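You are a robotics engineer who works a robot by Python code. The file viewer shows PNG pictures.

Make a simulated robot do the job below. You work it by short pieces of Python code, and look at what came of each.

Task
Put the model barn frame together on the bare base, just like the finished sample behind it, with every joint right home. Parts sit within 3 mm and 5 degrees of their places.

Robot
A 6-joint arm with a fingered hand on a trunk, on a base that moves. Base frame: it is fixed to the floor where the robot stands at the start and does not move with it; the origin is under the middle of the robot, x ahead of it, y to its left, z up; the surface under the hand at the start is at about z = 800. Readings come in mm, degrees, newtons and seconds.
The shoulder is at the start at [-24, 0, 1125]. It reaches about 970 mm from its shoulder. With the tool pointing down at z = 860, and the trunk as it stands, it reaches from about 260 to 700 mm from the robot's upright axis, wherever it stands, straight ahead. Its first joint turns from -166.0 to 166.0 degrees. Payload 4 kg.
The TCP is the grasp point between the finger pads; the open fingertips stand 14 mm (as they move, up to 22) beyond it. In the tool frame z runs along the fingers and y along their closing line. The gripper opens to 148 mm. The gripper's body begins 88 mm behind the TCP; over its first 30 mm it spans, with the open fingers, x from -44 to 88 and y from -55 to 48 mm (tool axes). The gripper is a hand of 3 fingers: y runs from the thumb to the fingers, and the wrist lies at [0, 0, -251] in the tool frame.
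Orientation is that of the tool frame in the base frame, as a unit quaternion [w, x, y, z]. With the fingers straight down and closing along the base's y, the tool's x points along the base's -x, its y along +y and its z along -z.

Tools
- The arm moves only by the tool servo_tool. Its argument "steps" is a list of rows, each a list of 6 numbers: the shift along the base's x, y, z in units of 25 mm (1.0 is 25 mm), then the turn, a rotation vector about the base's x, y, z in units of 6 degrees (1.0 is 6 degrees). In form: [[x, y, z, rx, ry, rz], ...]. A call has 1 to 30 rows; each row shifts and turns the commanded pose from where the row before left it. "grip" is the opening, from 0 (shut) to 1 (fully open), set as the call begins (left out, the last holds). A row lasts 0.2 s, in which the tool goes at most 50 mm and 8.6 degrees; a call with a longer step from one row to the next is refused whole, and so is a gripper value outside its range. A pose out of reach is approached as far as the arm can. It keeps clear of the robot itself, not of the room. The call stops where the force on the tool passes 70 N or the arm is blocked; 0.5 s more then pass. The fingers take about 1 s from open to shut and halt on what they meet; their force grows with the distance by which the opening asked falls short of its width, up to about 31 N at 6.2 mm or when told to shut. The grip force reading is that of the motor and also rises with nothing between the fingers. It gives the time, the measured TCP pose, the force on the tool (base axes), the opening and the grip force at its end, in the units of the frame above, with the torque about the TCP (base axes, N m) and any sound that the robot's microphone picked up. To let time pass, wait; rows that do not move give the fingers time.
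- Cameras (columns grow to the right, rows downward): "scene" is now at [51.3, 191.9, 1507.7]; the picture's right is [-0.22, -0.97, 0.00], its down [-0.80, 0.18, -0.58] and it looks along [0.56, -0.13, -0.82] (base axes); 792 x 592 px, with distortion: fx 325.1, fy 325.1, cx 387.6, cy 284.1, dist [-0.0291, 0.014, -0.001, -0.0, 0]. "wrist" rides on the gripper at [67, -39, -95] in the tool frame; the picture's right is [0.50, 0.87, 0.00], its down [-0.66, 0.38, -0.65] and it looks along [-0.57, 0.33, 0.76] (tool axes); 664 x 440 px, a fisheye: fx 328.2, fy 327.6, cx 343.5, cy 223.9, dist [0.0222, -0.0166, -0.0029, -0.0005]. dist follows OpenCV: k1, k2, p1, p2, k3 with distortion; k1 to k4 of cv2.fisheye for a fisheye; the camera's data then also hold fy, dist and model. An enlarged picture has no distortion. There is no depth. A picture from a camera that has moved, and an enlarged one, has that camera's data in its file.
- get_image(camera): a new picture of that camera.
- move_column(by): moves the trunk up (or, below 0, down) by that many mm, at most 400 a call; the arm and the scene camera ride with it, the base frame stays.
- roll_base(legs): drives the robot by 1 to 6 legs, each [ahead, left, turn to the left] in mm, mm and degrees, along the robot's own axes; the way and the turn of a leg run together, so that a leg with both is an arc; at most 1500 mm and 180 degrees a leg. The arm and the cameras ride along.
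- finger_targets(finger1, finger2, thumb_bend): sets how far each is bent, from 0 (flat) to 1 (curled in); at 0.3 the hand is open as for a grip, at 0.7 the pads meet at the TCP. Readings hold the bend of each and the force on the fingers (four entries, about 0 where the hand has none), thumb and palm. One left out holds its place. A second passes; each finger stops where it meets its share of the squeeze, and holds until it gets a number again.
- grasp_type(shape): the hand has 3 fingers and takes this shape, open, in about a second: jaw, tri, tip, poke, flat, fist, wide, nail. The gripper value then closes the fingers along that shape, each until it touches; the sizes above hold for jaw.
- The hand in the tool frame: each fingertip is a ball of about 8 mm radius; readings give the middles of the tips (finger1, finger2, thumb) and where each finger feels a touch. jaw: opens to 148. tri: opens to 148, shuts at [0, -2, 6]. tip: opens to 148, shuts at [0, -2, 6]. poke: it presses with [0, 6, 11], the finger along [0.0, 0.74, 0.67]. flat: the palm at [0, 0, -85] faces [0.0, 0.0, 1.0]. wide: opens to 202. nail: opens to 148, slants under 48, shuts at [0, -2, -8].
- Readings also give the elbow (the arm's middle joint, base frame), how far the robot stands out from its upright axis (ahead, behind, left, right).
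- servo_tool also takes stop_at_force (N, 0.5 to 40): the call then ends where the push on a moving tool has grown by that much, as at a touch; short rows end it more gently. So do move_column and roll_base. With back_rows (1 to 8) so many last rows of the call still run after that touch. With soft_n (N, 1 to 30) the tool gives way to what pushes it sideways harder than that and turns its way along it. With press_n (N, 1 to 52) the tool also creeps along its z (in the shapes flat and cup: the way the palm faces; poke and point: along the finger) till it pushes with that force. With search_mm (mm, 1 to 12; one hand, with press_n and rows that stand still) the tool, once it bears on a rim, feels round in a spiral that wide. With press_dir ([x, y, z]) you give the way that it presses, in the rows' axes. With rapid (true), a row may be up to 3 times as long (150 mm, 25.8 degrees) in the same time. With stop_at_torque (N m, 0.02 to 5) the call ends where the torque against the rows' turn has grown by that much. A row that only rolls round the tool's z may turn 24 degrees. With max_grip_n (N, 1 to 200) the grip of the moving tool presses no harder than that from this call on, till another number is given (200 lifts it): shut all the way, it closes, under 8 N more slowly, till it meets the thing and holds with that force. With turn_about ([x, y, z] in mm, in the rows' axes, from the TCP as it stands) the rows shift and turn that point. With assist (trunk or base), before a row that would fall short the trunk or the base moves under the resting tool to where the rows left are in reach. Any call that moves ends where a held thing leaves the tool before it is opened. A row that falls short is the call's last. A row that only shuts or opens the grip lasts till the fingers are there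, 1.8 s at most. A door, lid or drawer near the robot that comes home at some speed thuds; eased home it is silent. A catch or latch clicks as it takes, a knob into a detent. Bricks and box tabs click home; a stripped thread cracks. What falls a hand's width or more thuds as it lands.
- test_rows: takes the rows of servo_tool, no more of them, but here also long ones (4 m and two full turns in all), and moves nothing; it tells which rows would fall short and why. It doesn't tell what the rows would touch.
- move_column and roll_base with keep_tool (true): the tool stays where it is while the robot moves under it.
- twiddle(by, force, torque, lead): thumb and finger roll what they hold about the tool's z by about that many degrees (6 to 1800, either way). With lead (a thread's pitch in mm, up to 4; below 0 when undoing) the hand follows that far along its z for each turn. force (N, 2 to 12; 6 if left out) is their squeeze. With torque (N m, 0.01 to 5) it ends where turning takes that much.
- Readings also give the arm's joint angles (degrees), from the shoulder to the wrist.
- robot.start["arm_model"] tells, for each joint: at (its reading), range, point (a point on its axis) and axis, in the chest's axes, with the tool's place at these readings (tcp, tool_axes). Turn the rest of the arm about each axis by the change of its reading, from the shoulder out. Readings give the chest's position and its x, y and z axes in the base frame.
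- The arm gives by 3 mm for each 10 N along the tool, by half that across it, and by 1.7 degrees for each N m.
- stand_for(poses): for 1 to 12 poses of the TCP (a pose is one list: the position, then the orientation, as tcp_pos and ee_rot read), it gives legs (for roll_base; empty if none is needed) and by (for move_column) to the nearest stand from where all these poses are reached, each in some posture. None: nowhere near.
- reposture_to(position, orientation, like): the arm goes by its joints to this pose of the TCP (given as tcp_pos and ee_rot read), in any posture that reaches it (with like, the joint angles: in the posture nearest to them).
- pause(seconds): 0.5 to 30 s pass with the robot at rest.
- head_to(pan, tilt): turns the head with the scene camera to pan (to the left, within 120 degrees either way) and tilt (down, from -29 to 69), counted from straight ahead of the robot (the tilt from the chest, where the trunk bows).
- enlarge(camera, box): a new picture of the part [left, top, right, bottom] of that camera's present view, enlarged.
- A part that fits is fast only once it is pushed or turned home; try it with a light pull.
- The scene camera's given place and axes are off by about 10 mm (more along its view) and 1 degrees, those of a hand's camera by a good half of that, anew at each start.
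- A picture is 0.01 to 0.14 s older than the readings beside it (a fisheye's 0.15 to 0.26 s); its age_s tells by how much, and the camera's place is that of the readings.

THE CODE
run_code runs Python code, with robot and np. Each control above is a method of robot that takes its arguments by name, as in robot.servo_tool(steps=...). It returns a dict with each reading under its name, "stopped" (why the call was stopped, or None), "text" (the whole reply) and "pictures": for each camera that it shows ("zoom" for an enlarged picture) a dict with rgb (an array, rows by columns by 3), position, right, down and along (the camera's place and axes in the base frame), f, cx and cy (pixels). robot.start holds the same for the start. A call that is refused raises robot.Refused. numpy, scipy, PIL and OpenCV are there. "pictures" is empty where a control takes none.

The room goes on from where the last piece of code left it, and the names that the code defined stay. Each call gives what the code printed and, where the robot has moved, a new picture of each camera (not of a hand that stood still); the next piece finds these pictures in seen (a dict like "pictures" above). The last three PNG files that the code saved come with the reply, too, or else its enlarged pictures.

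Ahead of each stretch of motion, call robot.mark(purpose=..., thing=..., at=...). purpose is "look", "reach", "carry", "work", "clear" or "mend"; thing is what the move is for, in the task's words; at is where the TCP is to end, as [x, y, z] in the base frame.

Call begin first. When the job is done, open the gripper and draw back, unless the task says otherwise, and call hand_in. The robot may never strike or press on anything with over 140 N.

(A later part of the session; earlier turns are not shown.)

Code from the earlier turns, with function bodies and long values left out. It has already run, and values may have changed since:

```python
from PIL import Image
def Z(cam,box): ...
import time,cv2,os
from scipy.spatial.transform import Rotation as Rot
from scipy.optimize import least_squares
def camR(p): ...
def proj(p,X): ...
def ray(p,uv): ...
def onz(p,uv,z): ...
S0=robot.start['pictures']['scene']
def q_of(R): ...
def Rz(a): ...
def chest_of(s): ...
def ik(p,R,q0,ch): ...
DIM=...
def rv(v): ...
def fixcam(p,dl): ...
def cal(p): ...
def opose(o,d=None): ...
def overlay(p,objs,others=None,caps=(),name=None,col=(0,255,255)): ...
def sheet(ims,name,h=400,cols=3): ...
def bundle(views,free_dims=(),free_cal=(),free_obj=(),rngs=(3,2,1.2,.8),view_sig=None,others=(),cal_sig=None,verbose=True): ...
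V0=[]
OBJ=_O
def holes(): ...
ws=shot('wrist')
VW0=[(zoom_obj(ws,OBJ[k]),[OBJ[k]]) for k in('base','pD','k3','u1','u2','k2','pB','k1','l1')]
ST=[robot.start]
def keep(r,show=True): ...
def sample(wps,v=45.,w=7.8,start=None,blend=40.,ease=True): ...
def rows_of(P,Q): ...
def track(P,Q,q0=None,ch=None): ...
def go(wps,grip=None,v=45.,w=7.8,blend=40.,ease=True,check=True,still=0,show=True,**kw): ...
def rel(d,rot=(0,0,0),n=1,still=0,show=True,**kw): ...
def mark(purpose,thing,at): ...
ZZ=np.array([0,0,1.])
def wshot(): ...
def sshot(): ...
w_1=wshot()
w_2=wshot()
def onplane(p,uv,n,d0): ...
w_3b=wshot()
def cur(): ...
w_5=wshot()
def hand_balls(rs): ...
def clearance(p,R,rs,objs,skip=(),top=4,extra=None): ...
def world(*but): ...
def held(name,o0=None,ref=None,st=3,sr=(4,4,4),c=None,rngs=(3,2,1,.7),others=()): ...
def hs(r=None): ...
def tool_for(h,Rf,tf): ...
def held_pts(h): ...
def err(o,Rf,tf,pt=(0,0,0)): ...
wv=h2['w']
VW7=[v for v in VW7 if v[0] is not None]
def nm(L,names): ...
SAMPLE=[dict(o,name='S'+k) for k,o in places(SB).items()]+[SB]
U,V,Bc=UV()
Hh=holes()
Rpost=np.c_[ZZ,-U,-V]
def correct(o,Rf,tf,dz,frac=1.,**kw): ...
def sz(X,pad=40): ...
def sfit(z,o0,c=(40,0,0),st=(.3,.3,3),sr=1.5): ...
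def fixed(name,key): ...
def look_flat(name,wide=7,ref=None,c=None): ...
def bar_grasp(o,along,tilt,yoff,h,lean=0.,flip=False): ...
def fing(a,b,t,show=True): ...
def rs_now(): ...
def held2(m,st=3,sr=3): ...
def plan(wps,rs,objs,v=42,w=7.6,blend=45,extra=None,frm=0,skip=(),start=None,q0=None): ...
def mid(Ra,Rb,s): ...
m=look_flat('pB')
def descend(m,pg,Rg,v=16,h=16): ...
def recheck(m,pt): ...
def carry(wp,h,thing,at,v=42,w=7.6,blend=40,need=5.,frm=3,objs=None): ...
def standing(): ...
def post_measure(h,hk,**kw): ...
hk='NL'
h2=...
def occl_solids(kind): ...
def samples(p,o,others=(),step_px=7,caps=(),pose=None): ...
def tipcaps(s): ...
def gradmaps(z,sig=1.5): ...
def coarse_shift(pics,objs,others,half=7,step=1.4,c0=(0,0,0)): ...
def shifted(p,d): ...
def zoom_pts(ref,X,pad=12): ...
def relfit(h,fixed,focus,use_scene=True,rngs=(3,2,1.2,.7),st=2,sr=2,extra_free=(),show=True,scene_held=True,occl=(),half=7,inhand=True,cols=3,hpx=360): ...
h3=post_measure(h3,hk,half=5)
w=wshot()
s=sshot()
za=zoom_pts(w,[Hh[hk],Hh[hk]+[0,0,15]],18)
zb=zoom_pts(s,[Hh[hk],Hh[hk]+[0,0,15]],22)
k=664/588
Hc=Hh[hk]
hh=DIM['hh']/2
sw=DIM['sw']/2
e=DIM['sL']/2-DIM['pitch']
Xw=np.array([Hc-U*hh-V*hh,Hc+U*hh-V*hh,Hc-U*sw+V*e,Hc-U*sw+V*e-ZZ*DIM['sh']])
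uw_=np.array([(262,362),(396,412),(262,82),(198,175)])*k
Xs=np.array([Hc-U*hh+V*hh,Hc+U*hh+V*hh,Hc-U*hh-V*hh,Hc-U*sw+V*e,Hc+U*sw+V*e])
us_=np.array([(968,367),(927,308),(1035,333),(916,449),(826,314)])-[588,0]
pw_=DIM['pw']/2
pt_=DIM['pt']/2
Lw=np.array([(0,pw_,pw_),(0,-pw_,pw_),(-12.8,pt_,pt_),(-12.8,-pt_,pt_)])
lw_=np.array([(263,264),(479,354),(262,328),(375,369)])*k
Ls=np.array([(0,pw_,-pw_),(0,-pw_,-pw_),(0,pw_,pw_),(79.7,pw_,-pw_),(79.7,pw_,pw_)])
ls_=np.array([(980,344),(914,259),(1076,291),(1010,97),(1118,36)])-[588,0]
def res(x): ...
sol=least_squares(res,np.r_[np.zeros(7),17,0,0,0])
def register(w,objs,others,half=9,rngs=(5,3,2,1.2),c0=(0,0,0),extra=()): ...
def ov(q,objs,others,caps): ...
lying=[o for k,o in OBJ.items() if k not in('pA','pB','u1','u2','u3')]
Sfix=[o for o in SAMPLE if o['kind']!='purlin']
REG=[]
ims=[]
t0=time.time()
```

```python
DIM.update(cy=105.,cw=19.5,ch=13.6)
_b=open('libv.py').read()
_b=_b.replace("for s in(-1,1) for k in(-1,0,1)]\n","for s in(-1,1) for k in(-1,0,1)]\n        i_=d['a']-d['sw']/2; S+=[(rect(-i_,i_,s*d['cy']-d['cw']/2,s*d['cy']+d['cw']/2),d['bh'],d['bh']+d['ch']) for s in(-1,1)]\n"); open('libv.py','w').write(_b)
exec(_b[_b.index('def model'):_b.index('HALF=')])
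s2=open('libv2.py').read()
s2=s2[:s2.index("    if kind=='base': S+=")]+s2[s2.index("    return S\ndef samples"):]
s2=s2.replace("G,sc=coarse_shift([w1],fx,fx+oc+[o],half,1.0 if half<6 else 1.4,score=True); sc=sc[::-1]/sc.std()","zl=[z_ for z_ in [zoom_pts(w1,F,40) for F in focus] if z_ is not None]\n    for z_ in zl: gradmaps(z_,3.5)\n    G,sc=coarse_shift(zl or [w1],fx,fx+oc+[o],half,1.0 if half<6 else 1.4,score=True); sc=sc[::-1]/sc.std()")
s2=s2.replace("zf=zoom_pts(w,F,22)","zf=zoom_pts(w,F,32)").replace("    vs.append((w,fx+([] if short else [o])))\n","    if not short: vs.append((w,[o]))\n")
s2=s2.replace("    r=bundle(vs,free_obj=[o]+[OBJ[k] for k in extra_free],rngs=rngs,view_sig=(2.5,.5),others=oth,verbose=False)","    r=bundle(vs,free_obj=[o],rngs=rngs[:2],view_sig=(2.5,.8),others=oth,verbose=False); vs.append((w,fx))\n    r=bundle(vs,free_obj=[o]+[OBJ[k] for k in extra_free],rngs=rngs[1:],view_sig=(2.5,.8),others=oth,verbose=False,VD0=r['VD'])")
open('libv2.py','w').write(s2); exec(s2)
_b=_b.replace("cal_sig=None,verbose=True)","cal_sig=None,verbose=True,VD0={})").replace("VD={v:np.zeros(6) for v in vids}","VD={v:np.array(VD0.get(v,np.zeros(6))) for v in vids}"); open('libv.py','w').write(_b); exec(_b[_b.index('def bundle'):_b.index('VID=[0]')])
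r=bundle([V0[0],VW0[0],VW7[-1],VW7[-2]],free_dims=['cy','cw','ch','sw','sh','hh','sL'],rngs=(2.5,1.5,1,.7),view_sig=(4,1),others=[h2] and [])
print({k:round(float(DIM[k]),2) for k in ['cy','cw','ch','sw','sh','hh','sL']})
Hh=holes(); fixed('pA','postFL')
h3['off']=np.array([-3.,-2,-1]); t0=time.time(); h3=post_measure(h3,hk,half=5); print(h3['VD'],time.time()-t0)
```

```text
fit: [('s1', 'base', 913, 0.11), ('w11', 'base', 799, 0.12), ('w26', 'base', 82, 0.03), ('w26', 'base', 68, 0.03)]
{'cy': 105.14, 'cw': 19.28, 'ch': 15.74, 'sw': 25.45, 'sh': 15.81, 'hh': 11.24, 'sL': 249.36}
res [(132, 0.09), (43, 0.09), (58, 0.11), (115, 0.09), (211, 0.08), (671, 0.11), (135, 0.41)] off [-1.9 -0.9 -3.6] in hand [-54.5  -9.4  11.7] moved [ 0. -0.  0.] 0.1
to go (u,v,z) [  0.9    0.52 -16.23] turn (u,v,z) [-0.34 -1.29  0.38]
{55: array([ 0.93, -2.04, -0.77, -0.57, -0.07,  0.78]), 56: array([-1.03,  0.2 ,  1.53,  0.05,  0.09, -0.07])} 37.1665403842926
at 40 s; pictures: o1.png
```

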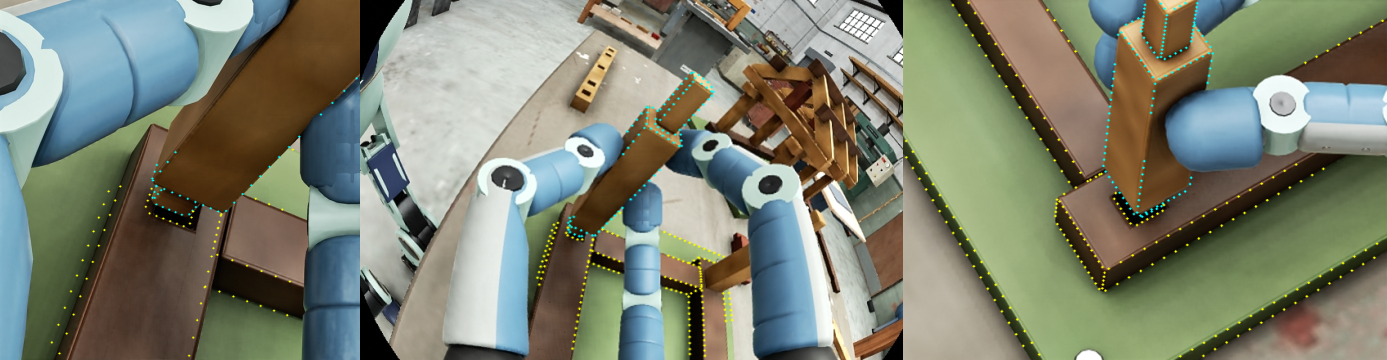

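```python
box=[215,225,330,340]
a0=Z('wrist',box); b0=Z('scene',[395,310,445,360])
keep(robot.pause(seconds=0.5))
a1=Z('wrist',box); b1_=Z('scene',[395,310,445,360])
def flow(a,b):
    g=lambda p:cv2.cvtColor(np.ascontiguousarray(p['rgb']),cv2.COLOR_RGB2GRAY)
    return cv2.calcOpticalFlowFarneback(g(a),g(b),None,.5,4,41,5,7,1.5,0)
f=flow(a0,a1); print(a0['f'],a0['position'],a1['position'],[f[y,x].round(1) for y,x in((400,330),(500,400),(560,200),(250,400))])
sheet([np.clip(128+3*(a1['rgb'].astype(int)-a0['rgb']),0,255).astype(np.uint8),np.clip(128+3*(b1_['rgb'].astype(int)-b0['rgb']),0,255).astype(np.uint8)],'o1.png',h=330)
```

```text
t 40.8 tcp [345.1, 61.6, 904.2] F [0.2, -0.5, -0.6] T [0.0, -0.01, -0.03] w 18.1 ff 9.5 q [20.5, 59.1, 0.0, 99.1, 51.9, 97.9, -83.5] 
1708.3 [334.1 -40.2 974.6] [333.9 -40.1 974.7] [array([-9.2,  0.2], dtype=float32), array([-15.7,   6.5], dtype=float32), array([0., 0.], dtype=float32), array([-0., -0.], dtype=float32)]
at 41 s; pictures: scene, wrist, o1.png
```

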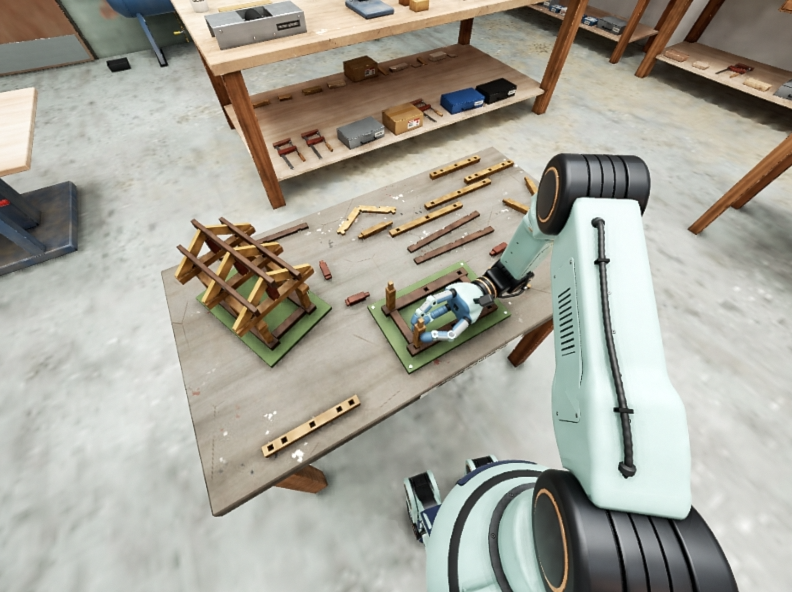

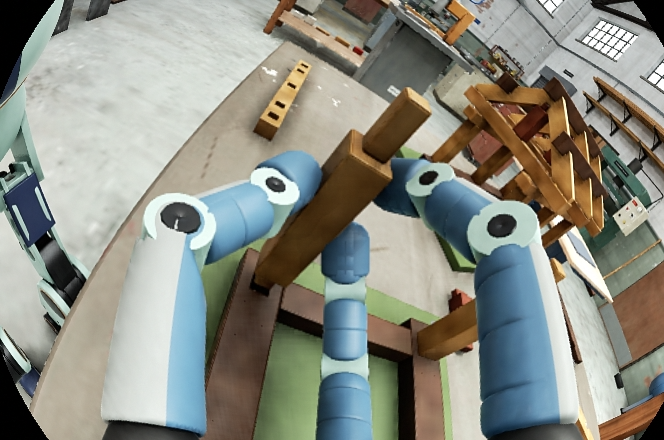

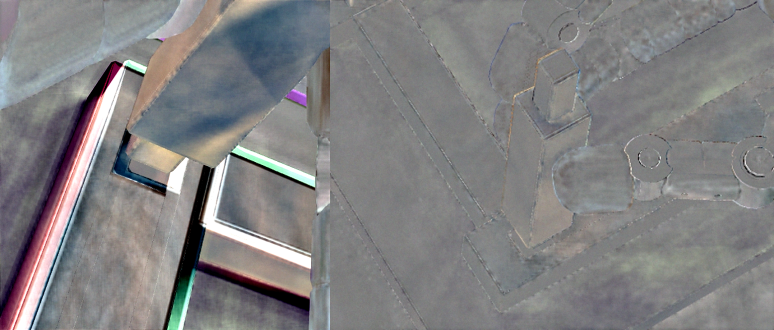

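```python
_go=go; _rel=rel
def go(wps,still=2,**kw): return _go(wps,still=still,**kw)
def rel(d,rot=(0,0,0),n=1,still=2,**kw): return _rel(d,rot,n,still,**kw)
SET=[ws,w_3b,w_5]
_wshot=wshot
def wshot():
    p=_wshot(); SET.append(p); return p
def insert(o,Rf,tf,tip,thing,over=4,force=4,step=3.,first=None):
    """first row lines the part up, the rest lower it until it bears"""
    pw,Rt=o['tool']; Rn_=Rf@o['Rt'].T; dp=tf-Rn_@o['tt']-pw; dr=np.degrees(Rot.from_matrix(Rn_@Rt.T).as_rotvec()); p0=cur()[0]
    gap=-dp[2]; z1=first if first is not None else float(np.clip(gap-tip-2.5,0,4)); rest=gap+over-z1; n=int(np.ceil(rest/step))
    rows=[list(np.r_[dp[:2],-z1]/25)+list(dr/6)]+([[0.]*6] if np.linalg.norm(dp[:2])>1.5 else [])+[[0,0,-rest/n/25,0,0,0]]*n
    mark('work',thing,p0+dp); r=keep(robot.servo_tool(steps=rows,stop_at_force=force),False); down=p0[2]-cur()[0][2]
    print('gap',round(gap,1),'went down',round(down,1),'side',(cur()[0]-p0-dp)[:2].round(1),'F',r['force'],(r['stopped'] or 'no stop')[:18]); return gap-down
h3=post_measure(h3,hk,half=5)
if np.linalg.norm((Hh[hk]-h3['t']+12.8*h3['R'][:,0])[:2])<3: left=insert(h3,Rpost,Hh[hk],12.8,'post')
F=[Hh[hk],Hh[hk]+[0,0,70]]; sheet([h3['ims'][1],h3['ims'][-1],sz(F,25)['rgb']],'o1.png',h=330)
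```

```text
res [(140, 0.09), (45, 0.1), (77, 0.09), (121, 0.09), (211, 0.09), (675, 0.12), (134, 0.21)] off [-2.7 -0.9 -1.4] in hand [-54.7  -9.4  11.7] moved [-0.2 -0.  -0. ] 0.3
to go (u,v,z) [  0.7    0.29 -18.22] turn (u,v,z) [-0.09 -0.51 -0.24]
gap 18.2 went down 19.2 side [ 0.2 -0.2] F [-0.1, 0.0, -0.1] stopped in row 8:
at 43 s; pictures: scene, wrist, o1.png
```

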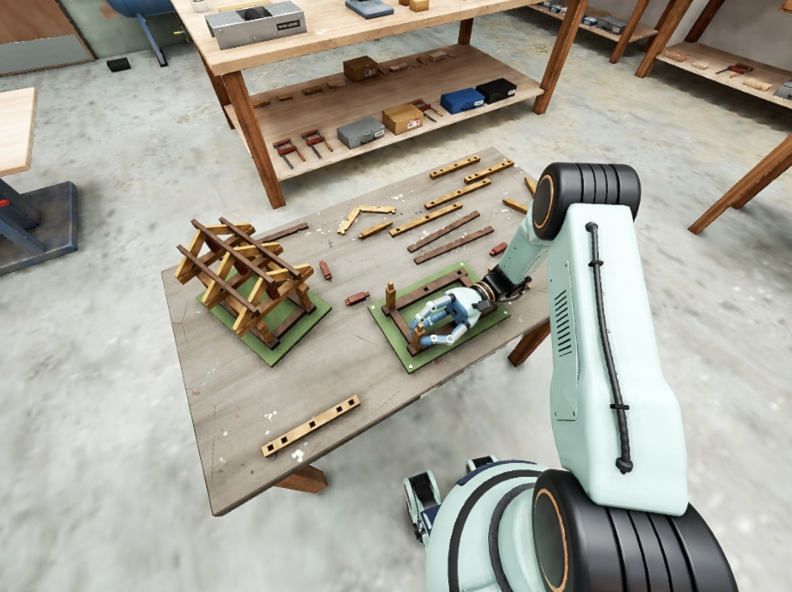

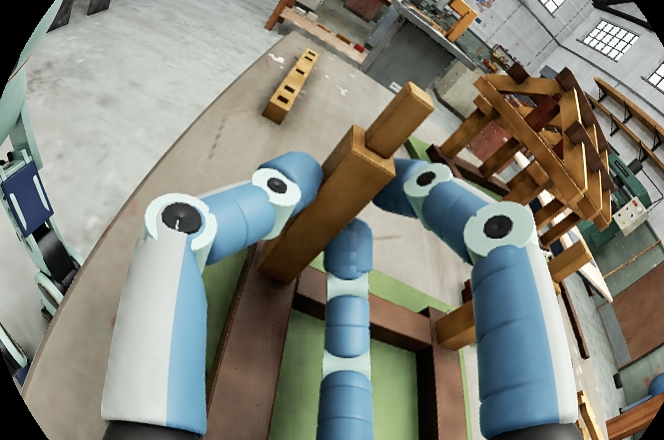

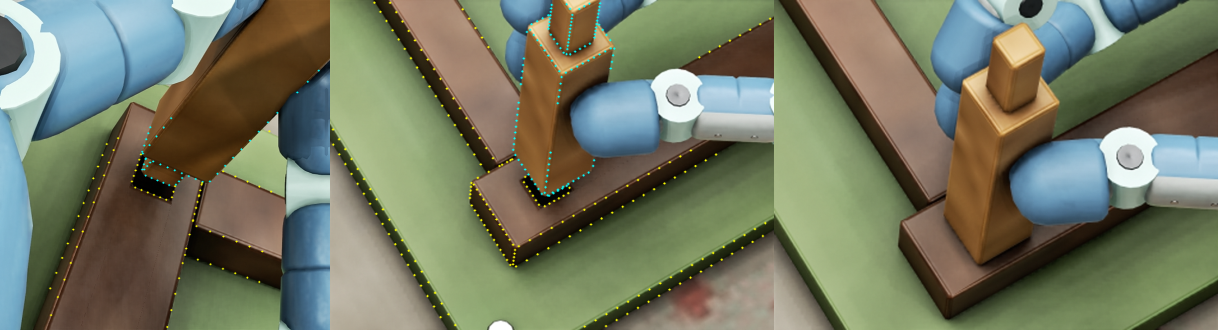

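```python
def travel(wp,thing,at,grip=None,rs=30,v=42,w=7.6,blend=25,need=2.,frm=2,lead=0,objs=None,clear=None):
    qs,inf,c=plan(wp,rs,objs or world(),v,w,blend,frm=frm)
    if c[0][1][0]<need or inf['err']>3 or min(inf['margin'])<2 or inf['maxstep']>30: print('NOT MOVED'); return None
    P,Q=sample(wp,v,w,None,blend); rows=rows_of(P,Q)+[[0.]*6]*2; kw={} if grip is None else dict(grip=float(grip))
    if lead:
        mark('clear',clear or thing,wp[0][0]); r=keep(robot.servo_tool(steps=[[0.]*6]*1,**kw),False); kw={}
        P,Q=sample(wp,v,w,None,blend); rows=rows_of(P,Q)+[[0.]*6]*2
    mark('reach',thing,at); k=int(np.ceil(len(rows)/30)); n=int(np.ceil(len(rows)/k))
    for i in range(0,len(rows),n):
        r=keep(robot.servo_tool(steps=rows[i:i+n],**kw),False)
        if r['stopped']: break
    print('F',r['force'],'left',(wp[-1][0]-cur()[0]).round(1),r['stopped'],'q',r['joint angles']); return r
fixed('pB','postNL')
p0,R0=cur(); pg,Rg=bar_grasp(OBJ['pD'],55,8,-7,12.3)
b1=p0+R0@[0,0,-28]+[0,0,6]
wp=[(b1,R0),(b1+R0@[0,0,-45]+[0,0,45],mid(R0,Rg,.15)),(pg+[-15,45,105],mid(R0,Rg,.8)),(pg+[0,0,42],Rg)]
if travel(wp,'post',pg,grip=.3,lead=1):
    m=look_flat('pD'); sheet([m['im'],sz([Hh['NL'],Hh['FL']+[0,0,90]],25)['rgb']],'o1.png',h=350)
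```

```text
{'err': 0.0, 'margin': [133.0, 57.0, 46.0, 112.0, 16.0, 87.0], 'maxstep': 11.0, 'n': 17, 'end': [21.0, 43.0, 0.0, 87.0, -6.0, 47.0, 28.0]} 
  [('pB', (12.3, 'thtip', '2/47')), ('base', (24.2, 'f2m', '2/47')), ('pD', (27.6, 'f1tip', '47/47')), ('table', (39.1, 'f2m', '2/47')), ('k3', (46.4, 'f1d', '47/47'))]
F [0.2, -0.3, -0.2] left [-1.9 -1.1  0.6] None q [21.1, 42.9, 0.0, 87.0, -6.2, 46.3, 28.1]
fit: [('w60', 'pD', 146, 0.09)]
pD shift [4.5 5.  0.1] table 800.8
at 48 s; pictures: scene, wrist, o1.png
```

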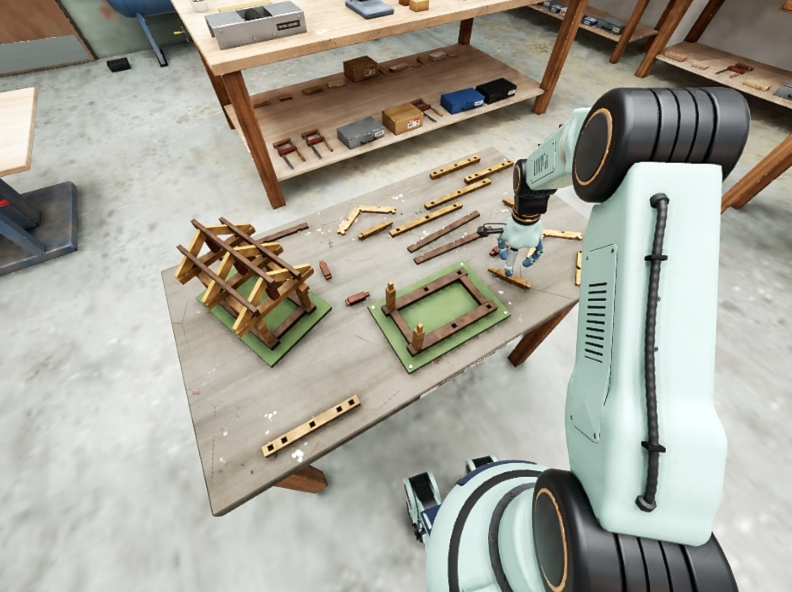

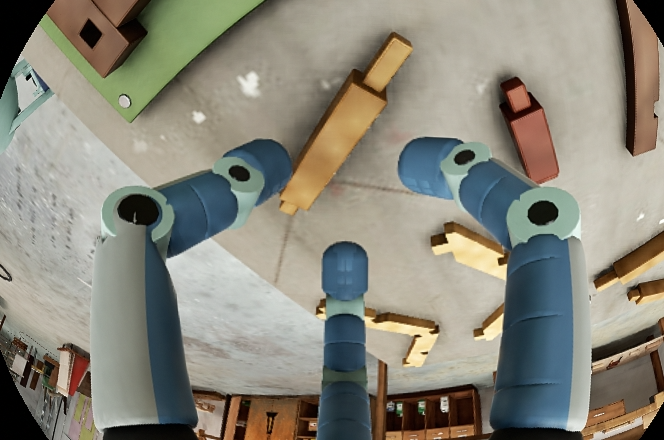

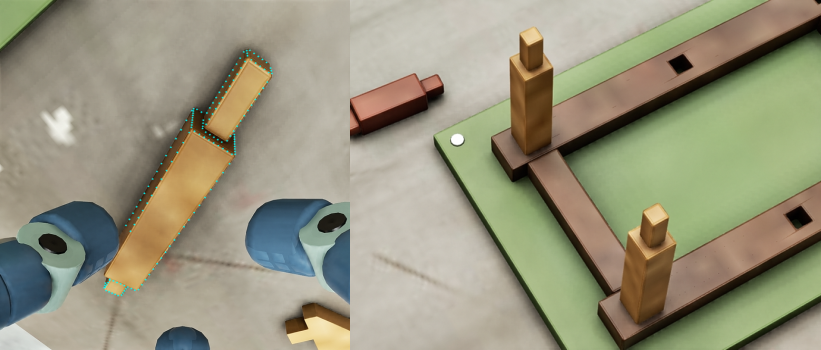

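```python
def pick_post(m,along=55,tilt=8,h=12.6,thing='post'):
    pg,Rg=bar_grasp(m,along,tilt,-7,h); mark('reach',thing,pg)
    descend(m,pg,Rg); mm=recheck(m,(along,0,0))
    if abs(mm['g'][1]+7)<4 and abs(mm['g'][0])<5 and mm['g'][2]<12:
        fing(.65,.65,.8); return held2(mm)
    sheet([mm['im']],'o1.png',h=330); print('NOT GRIPPED')
OFF0[0]=np.array([-2.7,-1.2,-1.4])
h=pick_post(m)
if h:
    hk='FM'; pi_,Ri=tool_for(h,Rpost,Hh[hk]-OFF0[0]); p0,R0=cur()
    wp=[(p0+[0,0,55],R0),(np.array([482,-130,945.]),mid(R0,Ri,.55)),(pi_+[0,-5,55],Ri),(pi_+[0,0,20],Ri)]
    if carry(wp,h,'post',pi_): h2=post_measure(h,hk,half=5)
```

```text
F [1.5, -0.1, 2.4] ff [2.2, 0.1, 0.1, 0.0, 0.0, 0.0] None
fit: [('w62', 'pD', 170, 0.06)]
grasp point in tool [ 2.2 -7.3  9. ] tip height 12.2 axis [ 0.99 -0.   -0.14]
F [-1.1, 2.6, 4.6] {'bend': [0.59, 0.61, 0.67], 'finger forces': [6.5, 4.9, 0.1, 0.0, 9.1, 0.1], 'fingertips': [[24.6, 14.8, 6.8], [-19.7, 14.1, 7.8], [-0.9, -14.8, 5.5]], 'touch': [[24.6, 9.6, 11.4], [-18.3, 7.6, 7.7], [0.3, -8.7, 5.1]]}
fit: [('w63', 'pD', 74, 0.2)]
in hand [-52.2  -4.7  14.1] turned 4.3
{'err': 0.0, 'margin': [133.0, 48.0, 59.0, 105.0, 6.0, 114.0], 'maxstep': 11.0, 'n': 18, 'end': [23.0, 70.0, 0.0, 64.0, 59.0, 109.0, -58.0]} 
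  [('base', (8.6, 'held', '48/48')), ('table', (34.4, 'held', '3/48')), ('k3', (41.8, 'f1d', '3/48')), ('r2', (71.2, 'wrist', '48/48')), ('u1', (75.6, 'f2m', '48/48'))]
F [0.7, 0.3, -0.6] ff [3.1, 5.0, 0.0, 0.1, 7.9, 0.0] left [-0.1  1.6 -0.5] None
res [(85, 0.21), (32, 0.13), (51, 0.09), (90, 0.18), (134, 0.07), (779, 0.17), (311, 0.3)] off [-3.2 -2.5 -0.7] in hand [-51.9  -2.9  17.2] moved [0.3 1.8 3.1] 4.1
to go (u,v,z) [ -0.02  -0.25 -21.15] turn (u,v,z) [-0.86 -1.52  3.47]
at 55 s; pictures: scene, wrist, o1.png
```

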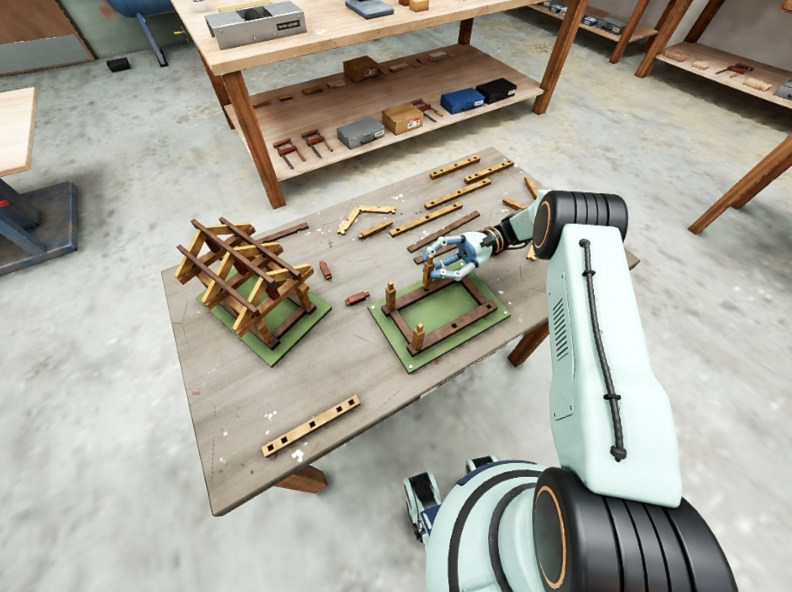

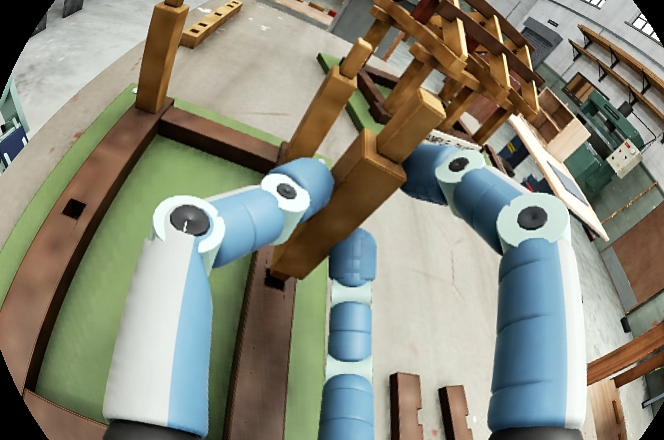

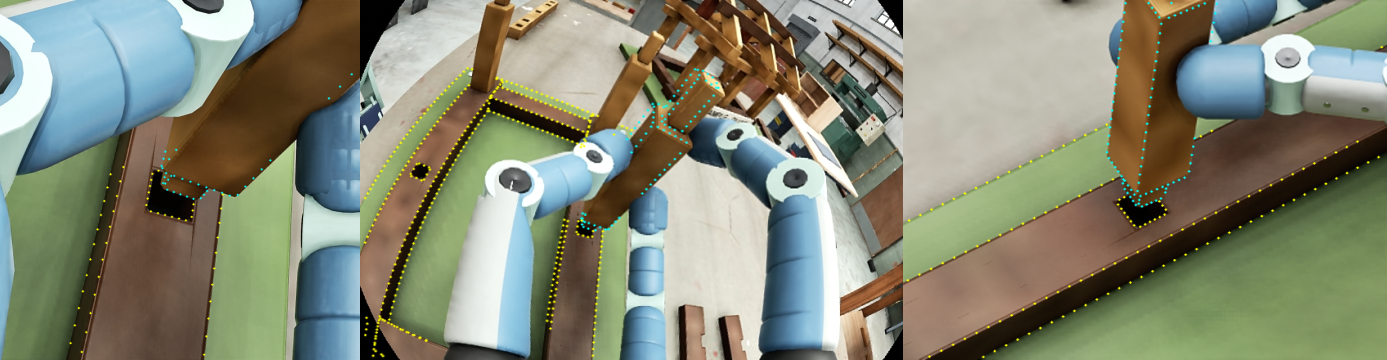

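```python
h3=post_measure(h2,hk,half=3,sr=4); sheet([h3['ims'][0],h3['ims'][1],h3['ims'][-1]],'o1.png',h=400); hs()
pf,Rf=tool_for(h3,Rpost,Hh[hk]); print(ik(pf,Rf,ST[0]['joint angles'],chest_of(ST[0])),clearance(pf,Rf,30,world('pD')))
```

```text
res [(132, 0.1), (34, 0.1), (49, 0.09), (88, 0.09), (134, 0.06), (778, 0.16), (313, 0.17)] off [-3.8 -2.8 -0.3] in hand [-52.1  -2.8  17.4] moved [-0.2  0.1  0.2] 2.2
to go (u,v,z) [  0.44  -0.31 -21.34] turn (u,v,z) [-1.25 -2.86  2.14]
{'bend': [0.58, 0.61, 0.67], 'finger forces': [3.1, 5.0, 0.0, 0.1, 7.9, 0.0], 'fingertips': [[24.4, 16.8, 7.1], [-19.2, 13.9, 8.3], [-0.8, -14.0, 6.2]], 'touch': [[23.4, 10.8, 7.6], [-18.2, 9.2, 8.2], [0.5, -8.1, 7.0]]}
(array([ 22.98,  72.09,   0.  ,  61.56,  56.49, 108.42, -62.25]), 1.6676162513861654e-06) [('base', (9.4, 'f2m')), ('table', (31.0, 'f2m')), ('k3', (36.2, 'wrist')), ('r2', (58.4, 'wrist'))]
at 55 s; pictures: o1.png
```

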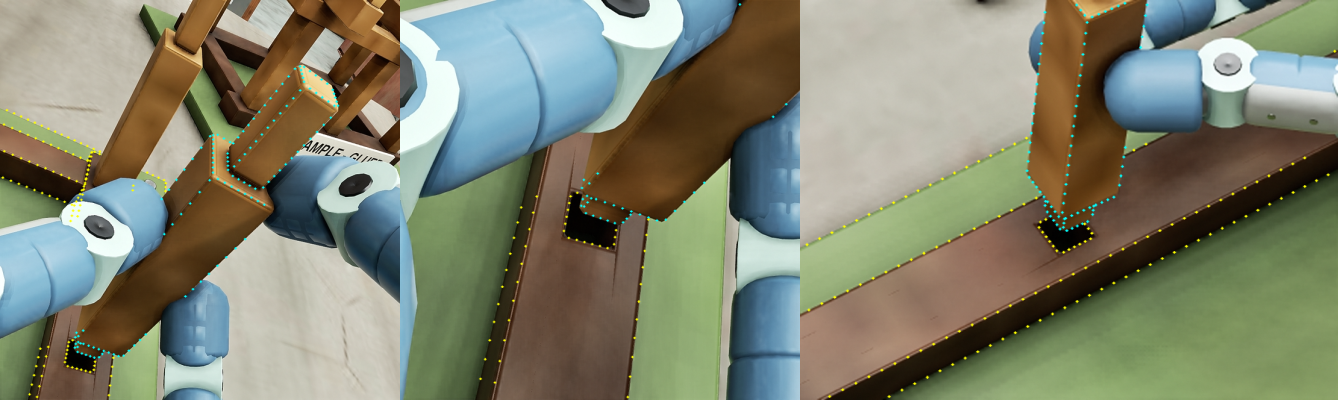

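```python
left=insert(h3,Rpost,Hh[hk],12.8,'post')
F=[Hh[hk],Hh[hk]+[0,0,80]]; zq=sz(F,25); o=sfit(zq,dict(h3,R=Rpost.copy(),t=Hh[hk].copy()),c=(0,0,0),st=(.7,.7,1.5),sr=3); err(o,Rpost,Hh[hk]); sheet([overlay(zq,[o],[o,OBJ['base']],caps=zq['caps'])],'o1.png',h=330)
```

```text
gap 21.0 went down 7.9 side [-0.9 -0. ] F [-0.8, -0.4, 0.4] stopped in row 6: 
to go (u,v,z) [-0.84  0.31 -2.04] turn (u,v,z) [ 0.75 -0.29  0.22]
at 57 s; pictures: scene, wrist, o1.png
```

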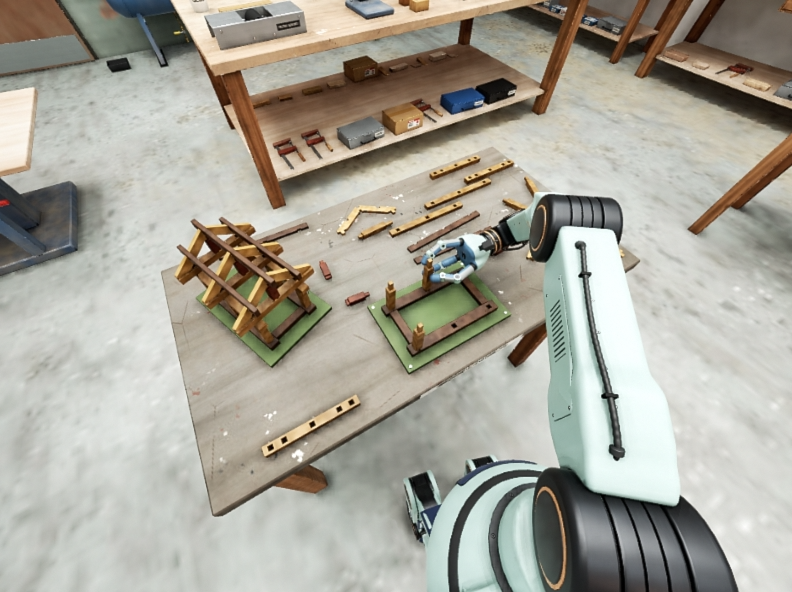

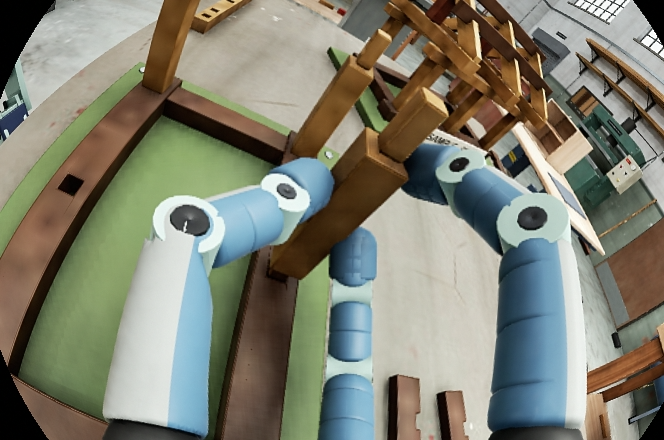

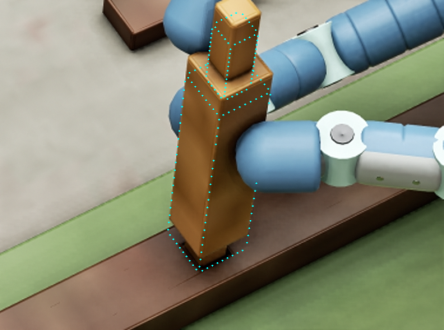

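```python
h4=post_measure(h3,hk,half=4,sr=3); sheet([h4['ims'][1],h4['ims'][-1]],'o1.png',h=400)
```

```text
res [(125, 0.08), (30, 0.05), (36, 0.03), (114, 0.07), (128, 0.08), (781, 0.2), (308, 0.39)] off [-1.4 -2.4 -2.2] in hand [-51.6  -3.4  16.9] moved [ 0.5 -0.7 -0.4] 1.0
to go (u,v,z) [ -0.6    0.34 -11.64] turn (u,v,z) [ 0.35 -0.81 -0.18]
at 57 s; pictures: o1.png
```

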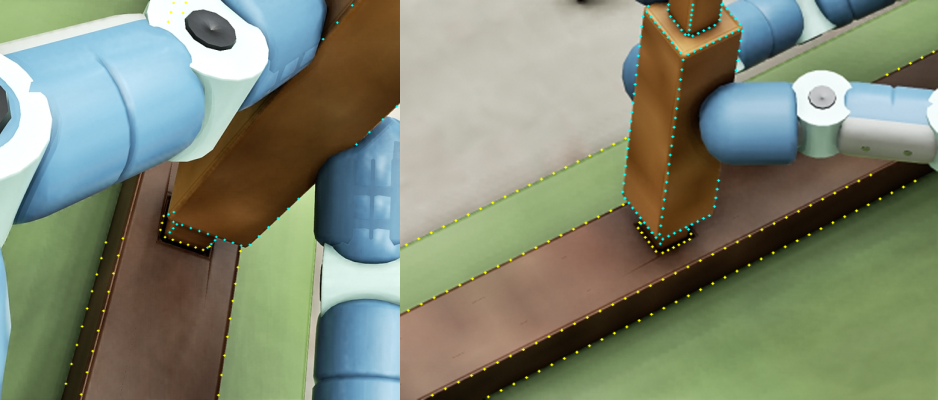

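```python
def closeup(X,off,pw=14,ps=16,name='o1.png',h=480):
    w=shifted(wshot(),off); s=sshot(); ims=[]
    for F in X:
        for ref,pad in((w,pw),(s,ps)):
            z=zoom_pts(ref,F,pad)
            if z is not None: ims.append((255*(z['rgb']/255.)**.7).astype(np.uint8))
    sheet(ims,name,h=h,cols=4 if len(ims)<=4 else 3)
closeup([[Hh[hk],Hh[hk]+[0,0,10]]],h4['off'])
```

```text
at 57 s; pictures: o1.png
```

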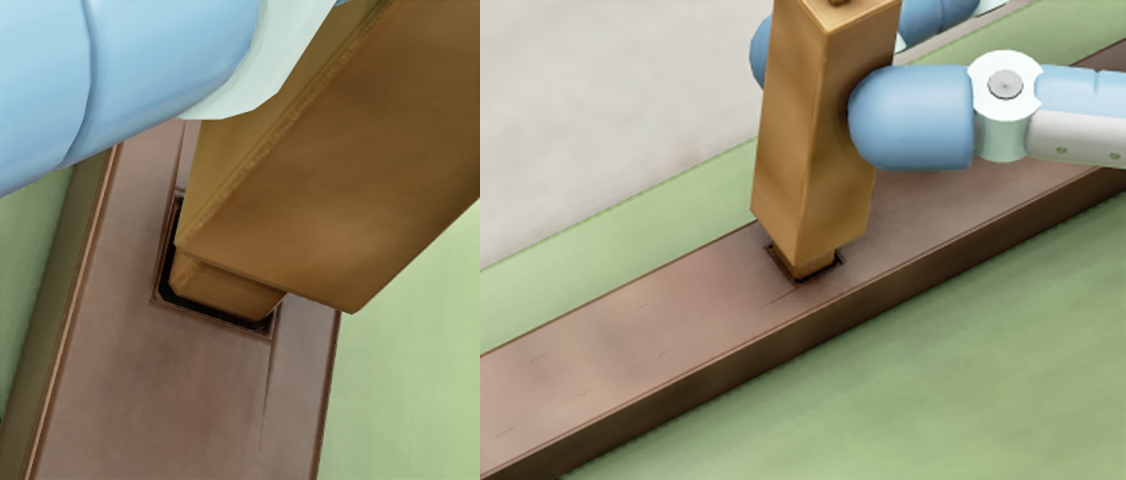

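```python
def nudge_down(du,dv,depth,thing,rot=(0,0,0),lift=.8,force=4,step=2.5):
    p0=cur()[0]; d=U*du+V*dv; n=int(np.ceil((depth+lift)/step)); rot=np.c_[U,V,ZZ]@np.array(rot,float)
    rows=[list((d+ZZ*lift)/25)+list(rot/6),[0.]*6]+[[0,0,-(depth+lift)/n/25,0,0,0]]*n
    mark('work',thing,p0+d-ZZ*(depth-4)); r=keep(robot.servo_tool(steps=rows,stop_at_force=force),False); dd=cur()[0]-p0
    print('went',(dd@np.c_[U,V,ZZ]).round(1),'F',r['force'],(r['stopped'] or 'no stop')[:18]); return -dd[2]
dn=nudge_down(-.6,-.2,17,'post')
closeup([[Hh[hk],Hh[hk]+[0,0,10]]],h4['off'],h=330)
```

```text
went [ -0.5   0.5 -14.4] F [0.5, 0.3, 0.4] stopped in row 10:
at 59 s; pictures: scene, wrist, o1.png
```

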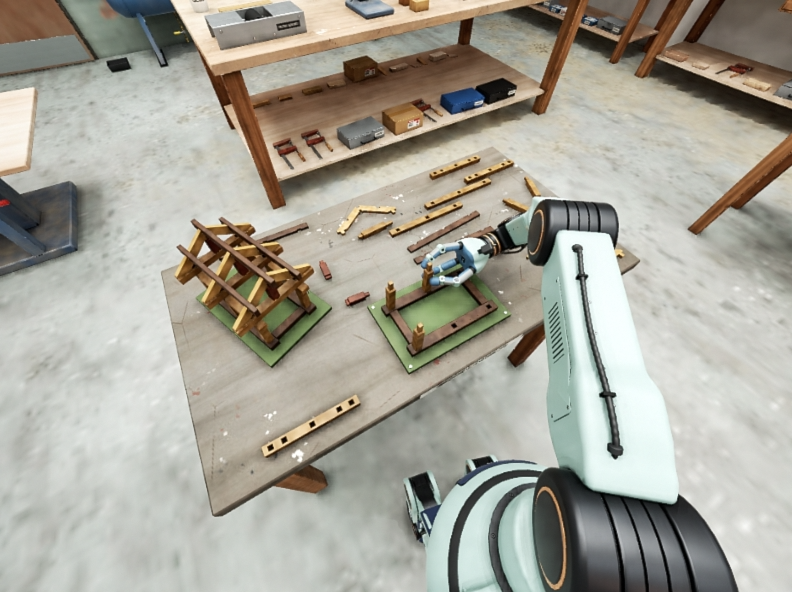

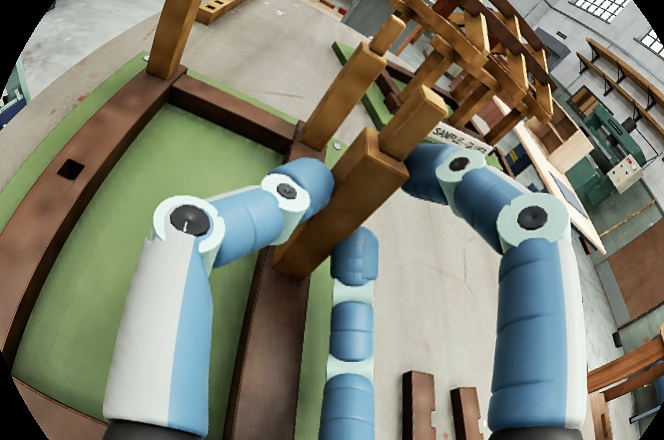

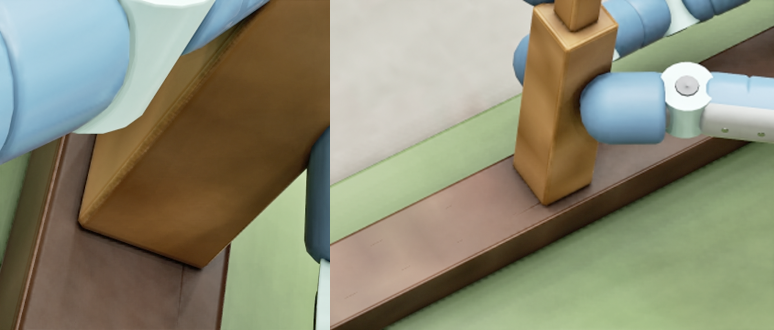

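```python
fixed('pD','postFM')
cand=[p for p in SET if abs(p['position'][0]-334)<6 and abs(p['position'][1]+40)<8]; wb=cand[-1]
print(len(cand),wb['position'])
print('wrist silhouette',onplane(cal(wb),[(52,20),(48,55),(36,90),(18,122),(3,140),(40,200),(55,235),(80,285),(75,320)],[0,1,0],0).round(0).tolist())
print('scene silhouette',[onz(cal(S0),[(478,459),(500,461),(530,466),(450,482),(432,530)],z).round(0)[:,:2].tolist() for z in(800,880)])
pf,Rf=cur()
tests={'pC':bar_grasp(OBJ['pC'],55,8,-7,12),'pE':bar_grasp(OBJ['pE'],55,8,-7,12),'pF':bar_grasp(OBJ['pF'],55,8,-7,12),'tB':bar_grasp(OBJ['tB'],0,0,-7,10),'tC':bar_grasp(OBJ['tC'],0,0,-7,10),'l2':bar_grasp(OBJ['l2'],0,0,-7,10)}
for k,(p,R) in tests.items(): print(k,((p-0)@np.c_[U,V]).round(0))
for ks in(['pC','pE','pF'],['tB'],['tC'],['l2']):
    r=robot.stand_for(poses=[list(map(float,tests[k][0]))+q_of(tests[k][1]) for k in ks]); print(ks,r['legs'],r['by'])
print('table edges',onz(cal(S0),[[215,513],[162,271],[493,148],[639,259]],802.5)@np.c_[U,V])
Image.fromarray(cv2.resize(wb['rgb'][:, :220],None,fx=1.2,fy=1.2)).save('o1.png')
```

```text
1 [333.9 -40.1 974.7]
wrist silhouette [[258.0, 0.0, 942.0], [258.0, 0.0, 933.0], [252.0, 0.0, 919.0], [235.0, 0.0, 897.0], [212.0, 0.0, 874.0], [249.0, 0.0, 869.0], [258.0, 0.0, 856.0], [272.0, 0.0, 833.0], [254.0, 0.0, 756.0]]
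Traceback (most recent call last):
  File "code63", line 6, in <module>
    print('scene silhouette',[onz(cal(S0),[(478,459),(500,461),(530,466),(450,482),(432,530)],z).round(0)[:,:2].tolist() for z in(800,880)])
                                  ~~~^^^^
KeyError: 'cam'
at 59 s; pictures: none, as the robot has not moved
```

```python
S0['cam']='scene'
sil=[(478,459),(500,461),(530,466),(460,472),(445,490),(432,520),(426,560),(427,590)]
def rad_of(p,uvs,z): 
    X=onz(p,uvs,z); c=np.array([-46-(959-z)*.133,0]); return np.linalg.norm(X[:,:2]-c,axis=1).round(0)
for z in(700,760,820,880): print(z,rad_of(cal(S0),sil,z),onz(cal(S0),sil[:3],z)[:,0].round(0))
d=ray(cal(wb),[(52,20),(48,55),(36,90),(18,122),(3,140)]); o=cal(wb)['position']
for e in d:
    t=((np.array([-60,0])-o[:2])@e[:2])/(e[:2]@e[:2]); X=o+e*t; print(X.round(0),round(np.hypot(X[0]+60,X[1])),end=' | ')
tests={'pC':bar_grasp(OBJ['pC'],55,8,-7,12),'pE':bar_grasp(OBJ['pE'],55,8,-7,12),'pF':bar_grasp(OBJ['pF'],55,8,-7,12),'tB':bar_grasp(OBJ['tB'],0,0,-7,10),'tC':bar_grasp(OBJ['tC'],0,0,-7,10),'l2':bar_grasp(OBJ['l2'],0,0,-7,10)}
print({k:(p@np.c_[U,V]).round(0).tolist() for k,(p,R) in tests.items()})
print('table edges',onz(cal(S0),[[215,513],[162,271],[493,148],[639,259]],802.5)@np.c_[U,V])
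for ks in(['pC','pE','pF'],['tB'],['tC'],['l2']):
    r=robot.stand_for(poses=[list(map(float,tests[k][0]))+q_of(tests[k][1]) for k in ks]); print(ks,r['legs'],r['by'])
```

```text
700 [174. 171. 182. 162. 153. 147. 150. 158.] [93. 78. 53.]
760 [162. 155. 161. 155. 151. 149. 154. 161.] [90. 76. 53.]
820 [152. 140. 140. 149. 149. 151. 157. 163.] [87. 74. 53.]
880 [143. 128. 121. 145. 148. 153. 160. 166.] [83. 72. 52.]
[  4. 128. 827.] 143 | [  5. 129. 785.] 144 | [ -4. 120. 738.] 132 | [-22.  99. 691.] 106 | [-36.  77. 664.] 81 | {'pC': [717.0, -145.0], 'pE': [567.0, -574.0], 'pF': [635.0, -688.0], 'tB': [843.0, -524.0], 'tC': [764.0, -612.0], 'l2': [725.0, -450.0]}
table edges [[ 253.52  454.22]
 [ 892.8   455.62]
 [ 884.42 -729.1 ]
 [ 254.83 -732.07]]
['pC', 'pE', 'pF'] [[300.0, -225.0, 0.0]] -200.0
['tB'] [[825.0, -750.0, 0.0]] 0.0
['tC'] [[675.0, -825.0, 0.0]] 0.0
['l2'] [[300.0, -225.0, 0.0]] -200.0
at 59 s; pictures: scene, wrist
```

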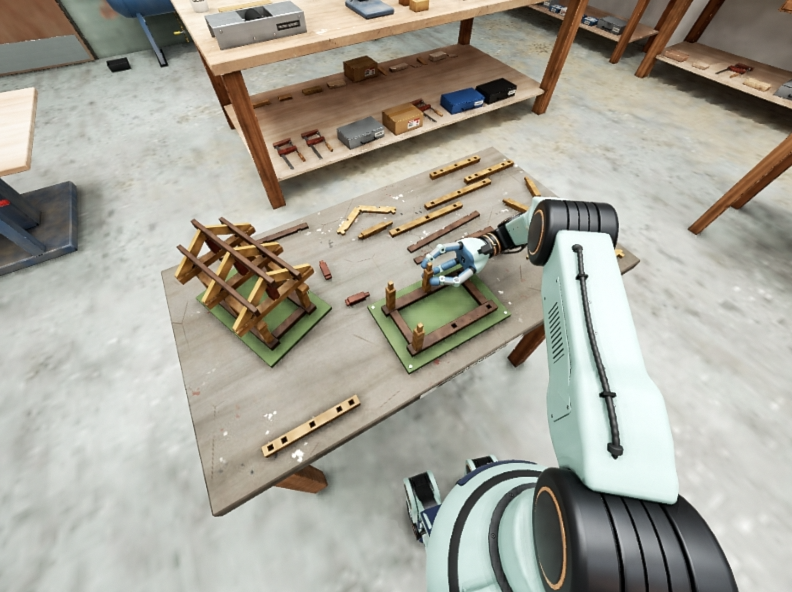

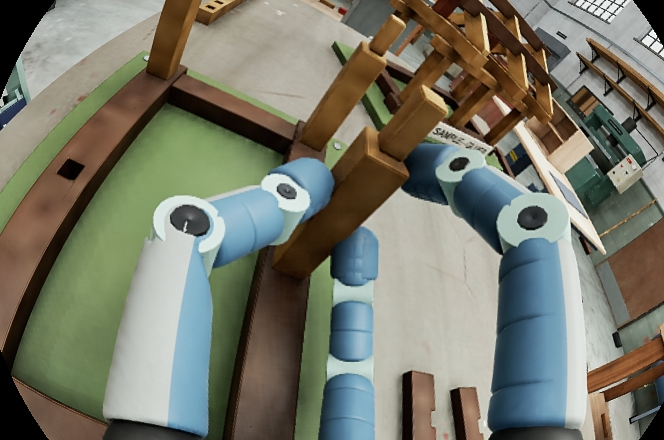

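```python
def base_now():
    x,y,a=ST[0]['robot x, y, heading']; return np.array([x,y,0.]),a
def leg_to(P,hd):
    b,a=base_now(); th=hd-a; D=Rz(-a-th/2)@(np.r_[P[:2],0]-b); D/=np.sinc(np.radians(th/2)/np.pi); return [float(D[0]),float(D[1]),float(th)]
def before_walk(p,R,P,hd):
    b,a=base_now(); Rr=Rz(a-hd); return b+Rr@(p-np.r_[P[:2],0]),Rr@R
def chest_at(P,hd):
    b,a=base_now(); c,Rc=chest_of(ST[0]); Rr=Rz(hd-a); return np.r_[P[:2],0]+Rr@(c-b),Rr@Rc
S1=133*U-400*V; hd=45.; ch1=chest_at(S1,hd)
pg,Rg=bar_grasp(OBJ['pE'],55,8,-7,12.6); pb,Rb=before_walk(pg+[0,0,120],Rg,S1,hd); print(S1,pb,leg_to(S1,hd))
p0,R0=cur(); b1=p0+R0@[0,0,-30]+[0,0,6]
wp=[(b1+R0@[0,0,-30]+[0,0,50],mid(R0,Rb,.1)),(np.array([420,-250,975.]),mid(R0,Rb,.65)),(pb,Rb)]
qs,inf,c=plan(wp,30,world(),start=(b1,R0),blend=30)
for hk in('NM','FR','NR'):
    pi_,Ri=tool_for(h3,Rpost,Hh[hk]); P,Q=sample([(pi_+[0,0,100],Ri),(pi_,Ri)],start=(pg+[0,0,120],Rg)); q2,inf=track(P,Q,qs[-1],ch1); print(hk,inf)
    for k in('pF','pC'):
        pg2,Rg2=bar_grasp(OBJ[k],55,8,-7,12.6); P,Q=sample([(pi_+[0,0,100],Ri),(pg2+[0,0,100],Rg2),(pg2,Rg2)],start=(pi_,Ri)); print('   ',k,track(P,Q,q2[-1],ch1)[1])
```

```text
[ 242.07 -345.1     0.  ] [ 301.74 -359.69  941.09] [92.72416208514224, -420.34917406894607, 44.9]
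{'err': 0.0, 'margin': [112.0, 44.0, 35.0, 107.0, 2.0, 21.0], 'maxstep': 10.0, 'n': 17, 'end': [52.0, 24.0, 0.0, 112.0, 21.0, 35.0, -151.0]} 
  [('pD', (15.2, 'f1tip', '0/44')), ('base', (16.9, 'f2m', '0/44')), ('table', (39.3, 'f2m', '0/44')), ('k3', (43.6, 'wrist', '0/44')), ('r2', (56.7, 'wrist', '0/44'))]
NM {'err': 0.0, 'margin': [112.0, 58.0, -4.0, 65.0, 25.0, 21.0], 'maxstep': 10.0, 'n': 21, 'end': [22.0, 60.0, 0.0, 142.0, 99.0, 90.0, -122.0]}
    pF {'err': 0.0, 'margin': [106.0, 58.0, -6.0, 65.0, 25.0, 50.0], 'maxstep': 15.0, 'n': 23, 'end': [55.0, 57.0, 0.0, 71.0, 7.0, 56.0, 81.0]}
    pC {'err': 0.0, 'margin': [141.0, 58.0, -8.0, -67.0, 24.0, 50.0], 'maxstep': 76.0, 'n': 29, 'end': [7.0, 57.0, 0.0, 63.0, 191.0, -50.0, 11.0]}
FR {'err': 0.0, 'margin': [112.0, 61.0, 18.0, 84.0, 27.0, 21.0], 'maxstep': 8.0, 'n': 21, 'end': [41.0, 57.0, 0.0, 123.0, 80.0, 86.0, -99.0]}
    pF {'err': 0.0, 'margin': [104.0, 61.0, 15.0, 84.0, 28.0, 73.0], 'maxstep': 13.0, 'n': 23, 'end': [55.0, 57.0, 0.0, 71.0, 7.0, 56.0, 81.0]}
    pC {'err': 0.0, 'margin': [122.0, 61.0, 5.0, 16.0, 27.0, -20.0], 'maxstep': 74.0, 'n': 29, 'end': [7.0, 57.0, 0.0, 63.0, 11.0, 50.0, 191.0]}
NR {'err': 0.0, 'margin': [112.0, 57.0, -1.0, 87.0, 33.0, 21.0], 'maxstep': 10.0, 'n': 21, 'end': [46.0, 61.0, 0.0, 140.0, 77.0, 81.0, -120.0]}
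    pF {'err': 0.0, 'margin': [99.0, 57.0, -2.0, 87.0, 33.0, 52.0], 'maxstep': 15.0, 'n': 23, 'end': [55.0, 57.0, 0.0, 71.0, 7.0, 56.0, 81.0]}
    pC {'err': 0.0, 'margin': [116.0, 57.0, -8.0, 7.0, 29.0, -20.0], 'maxstep': 73.0, 'n': 29, 'end': [7.0, 57.0, 0.0, 63.0, 11.0, 50.0, 191.0]}
at 59 s; pictures: none, as the robot has not moved
```

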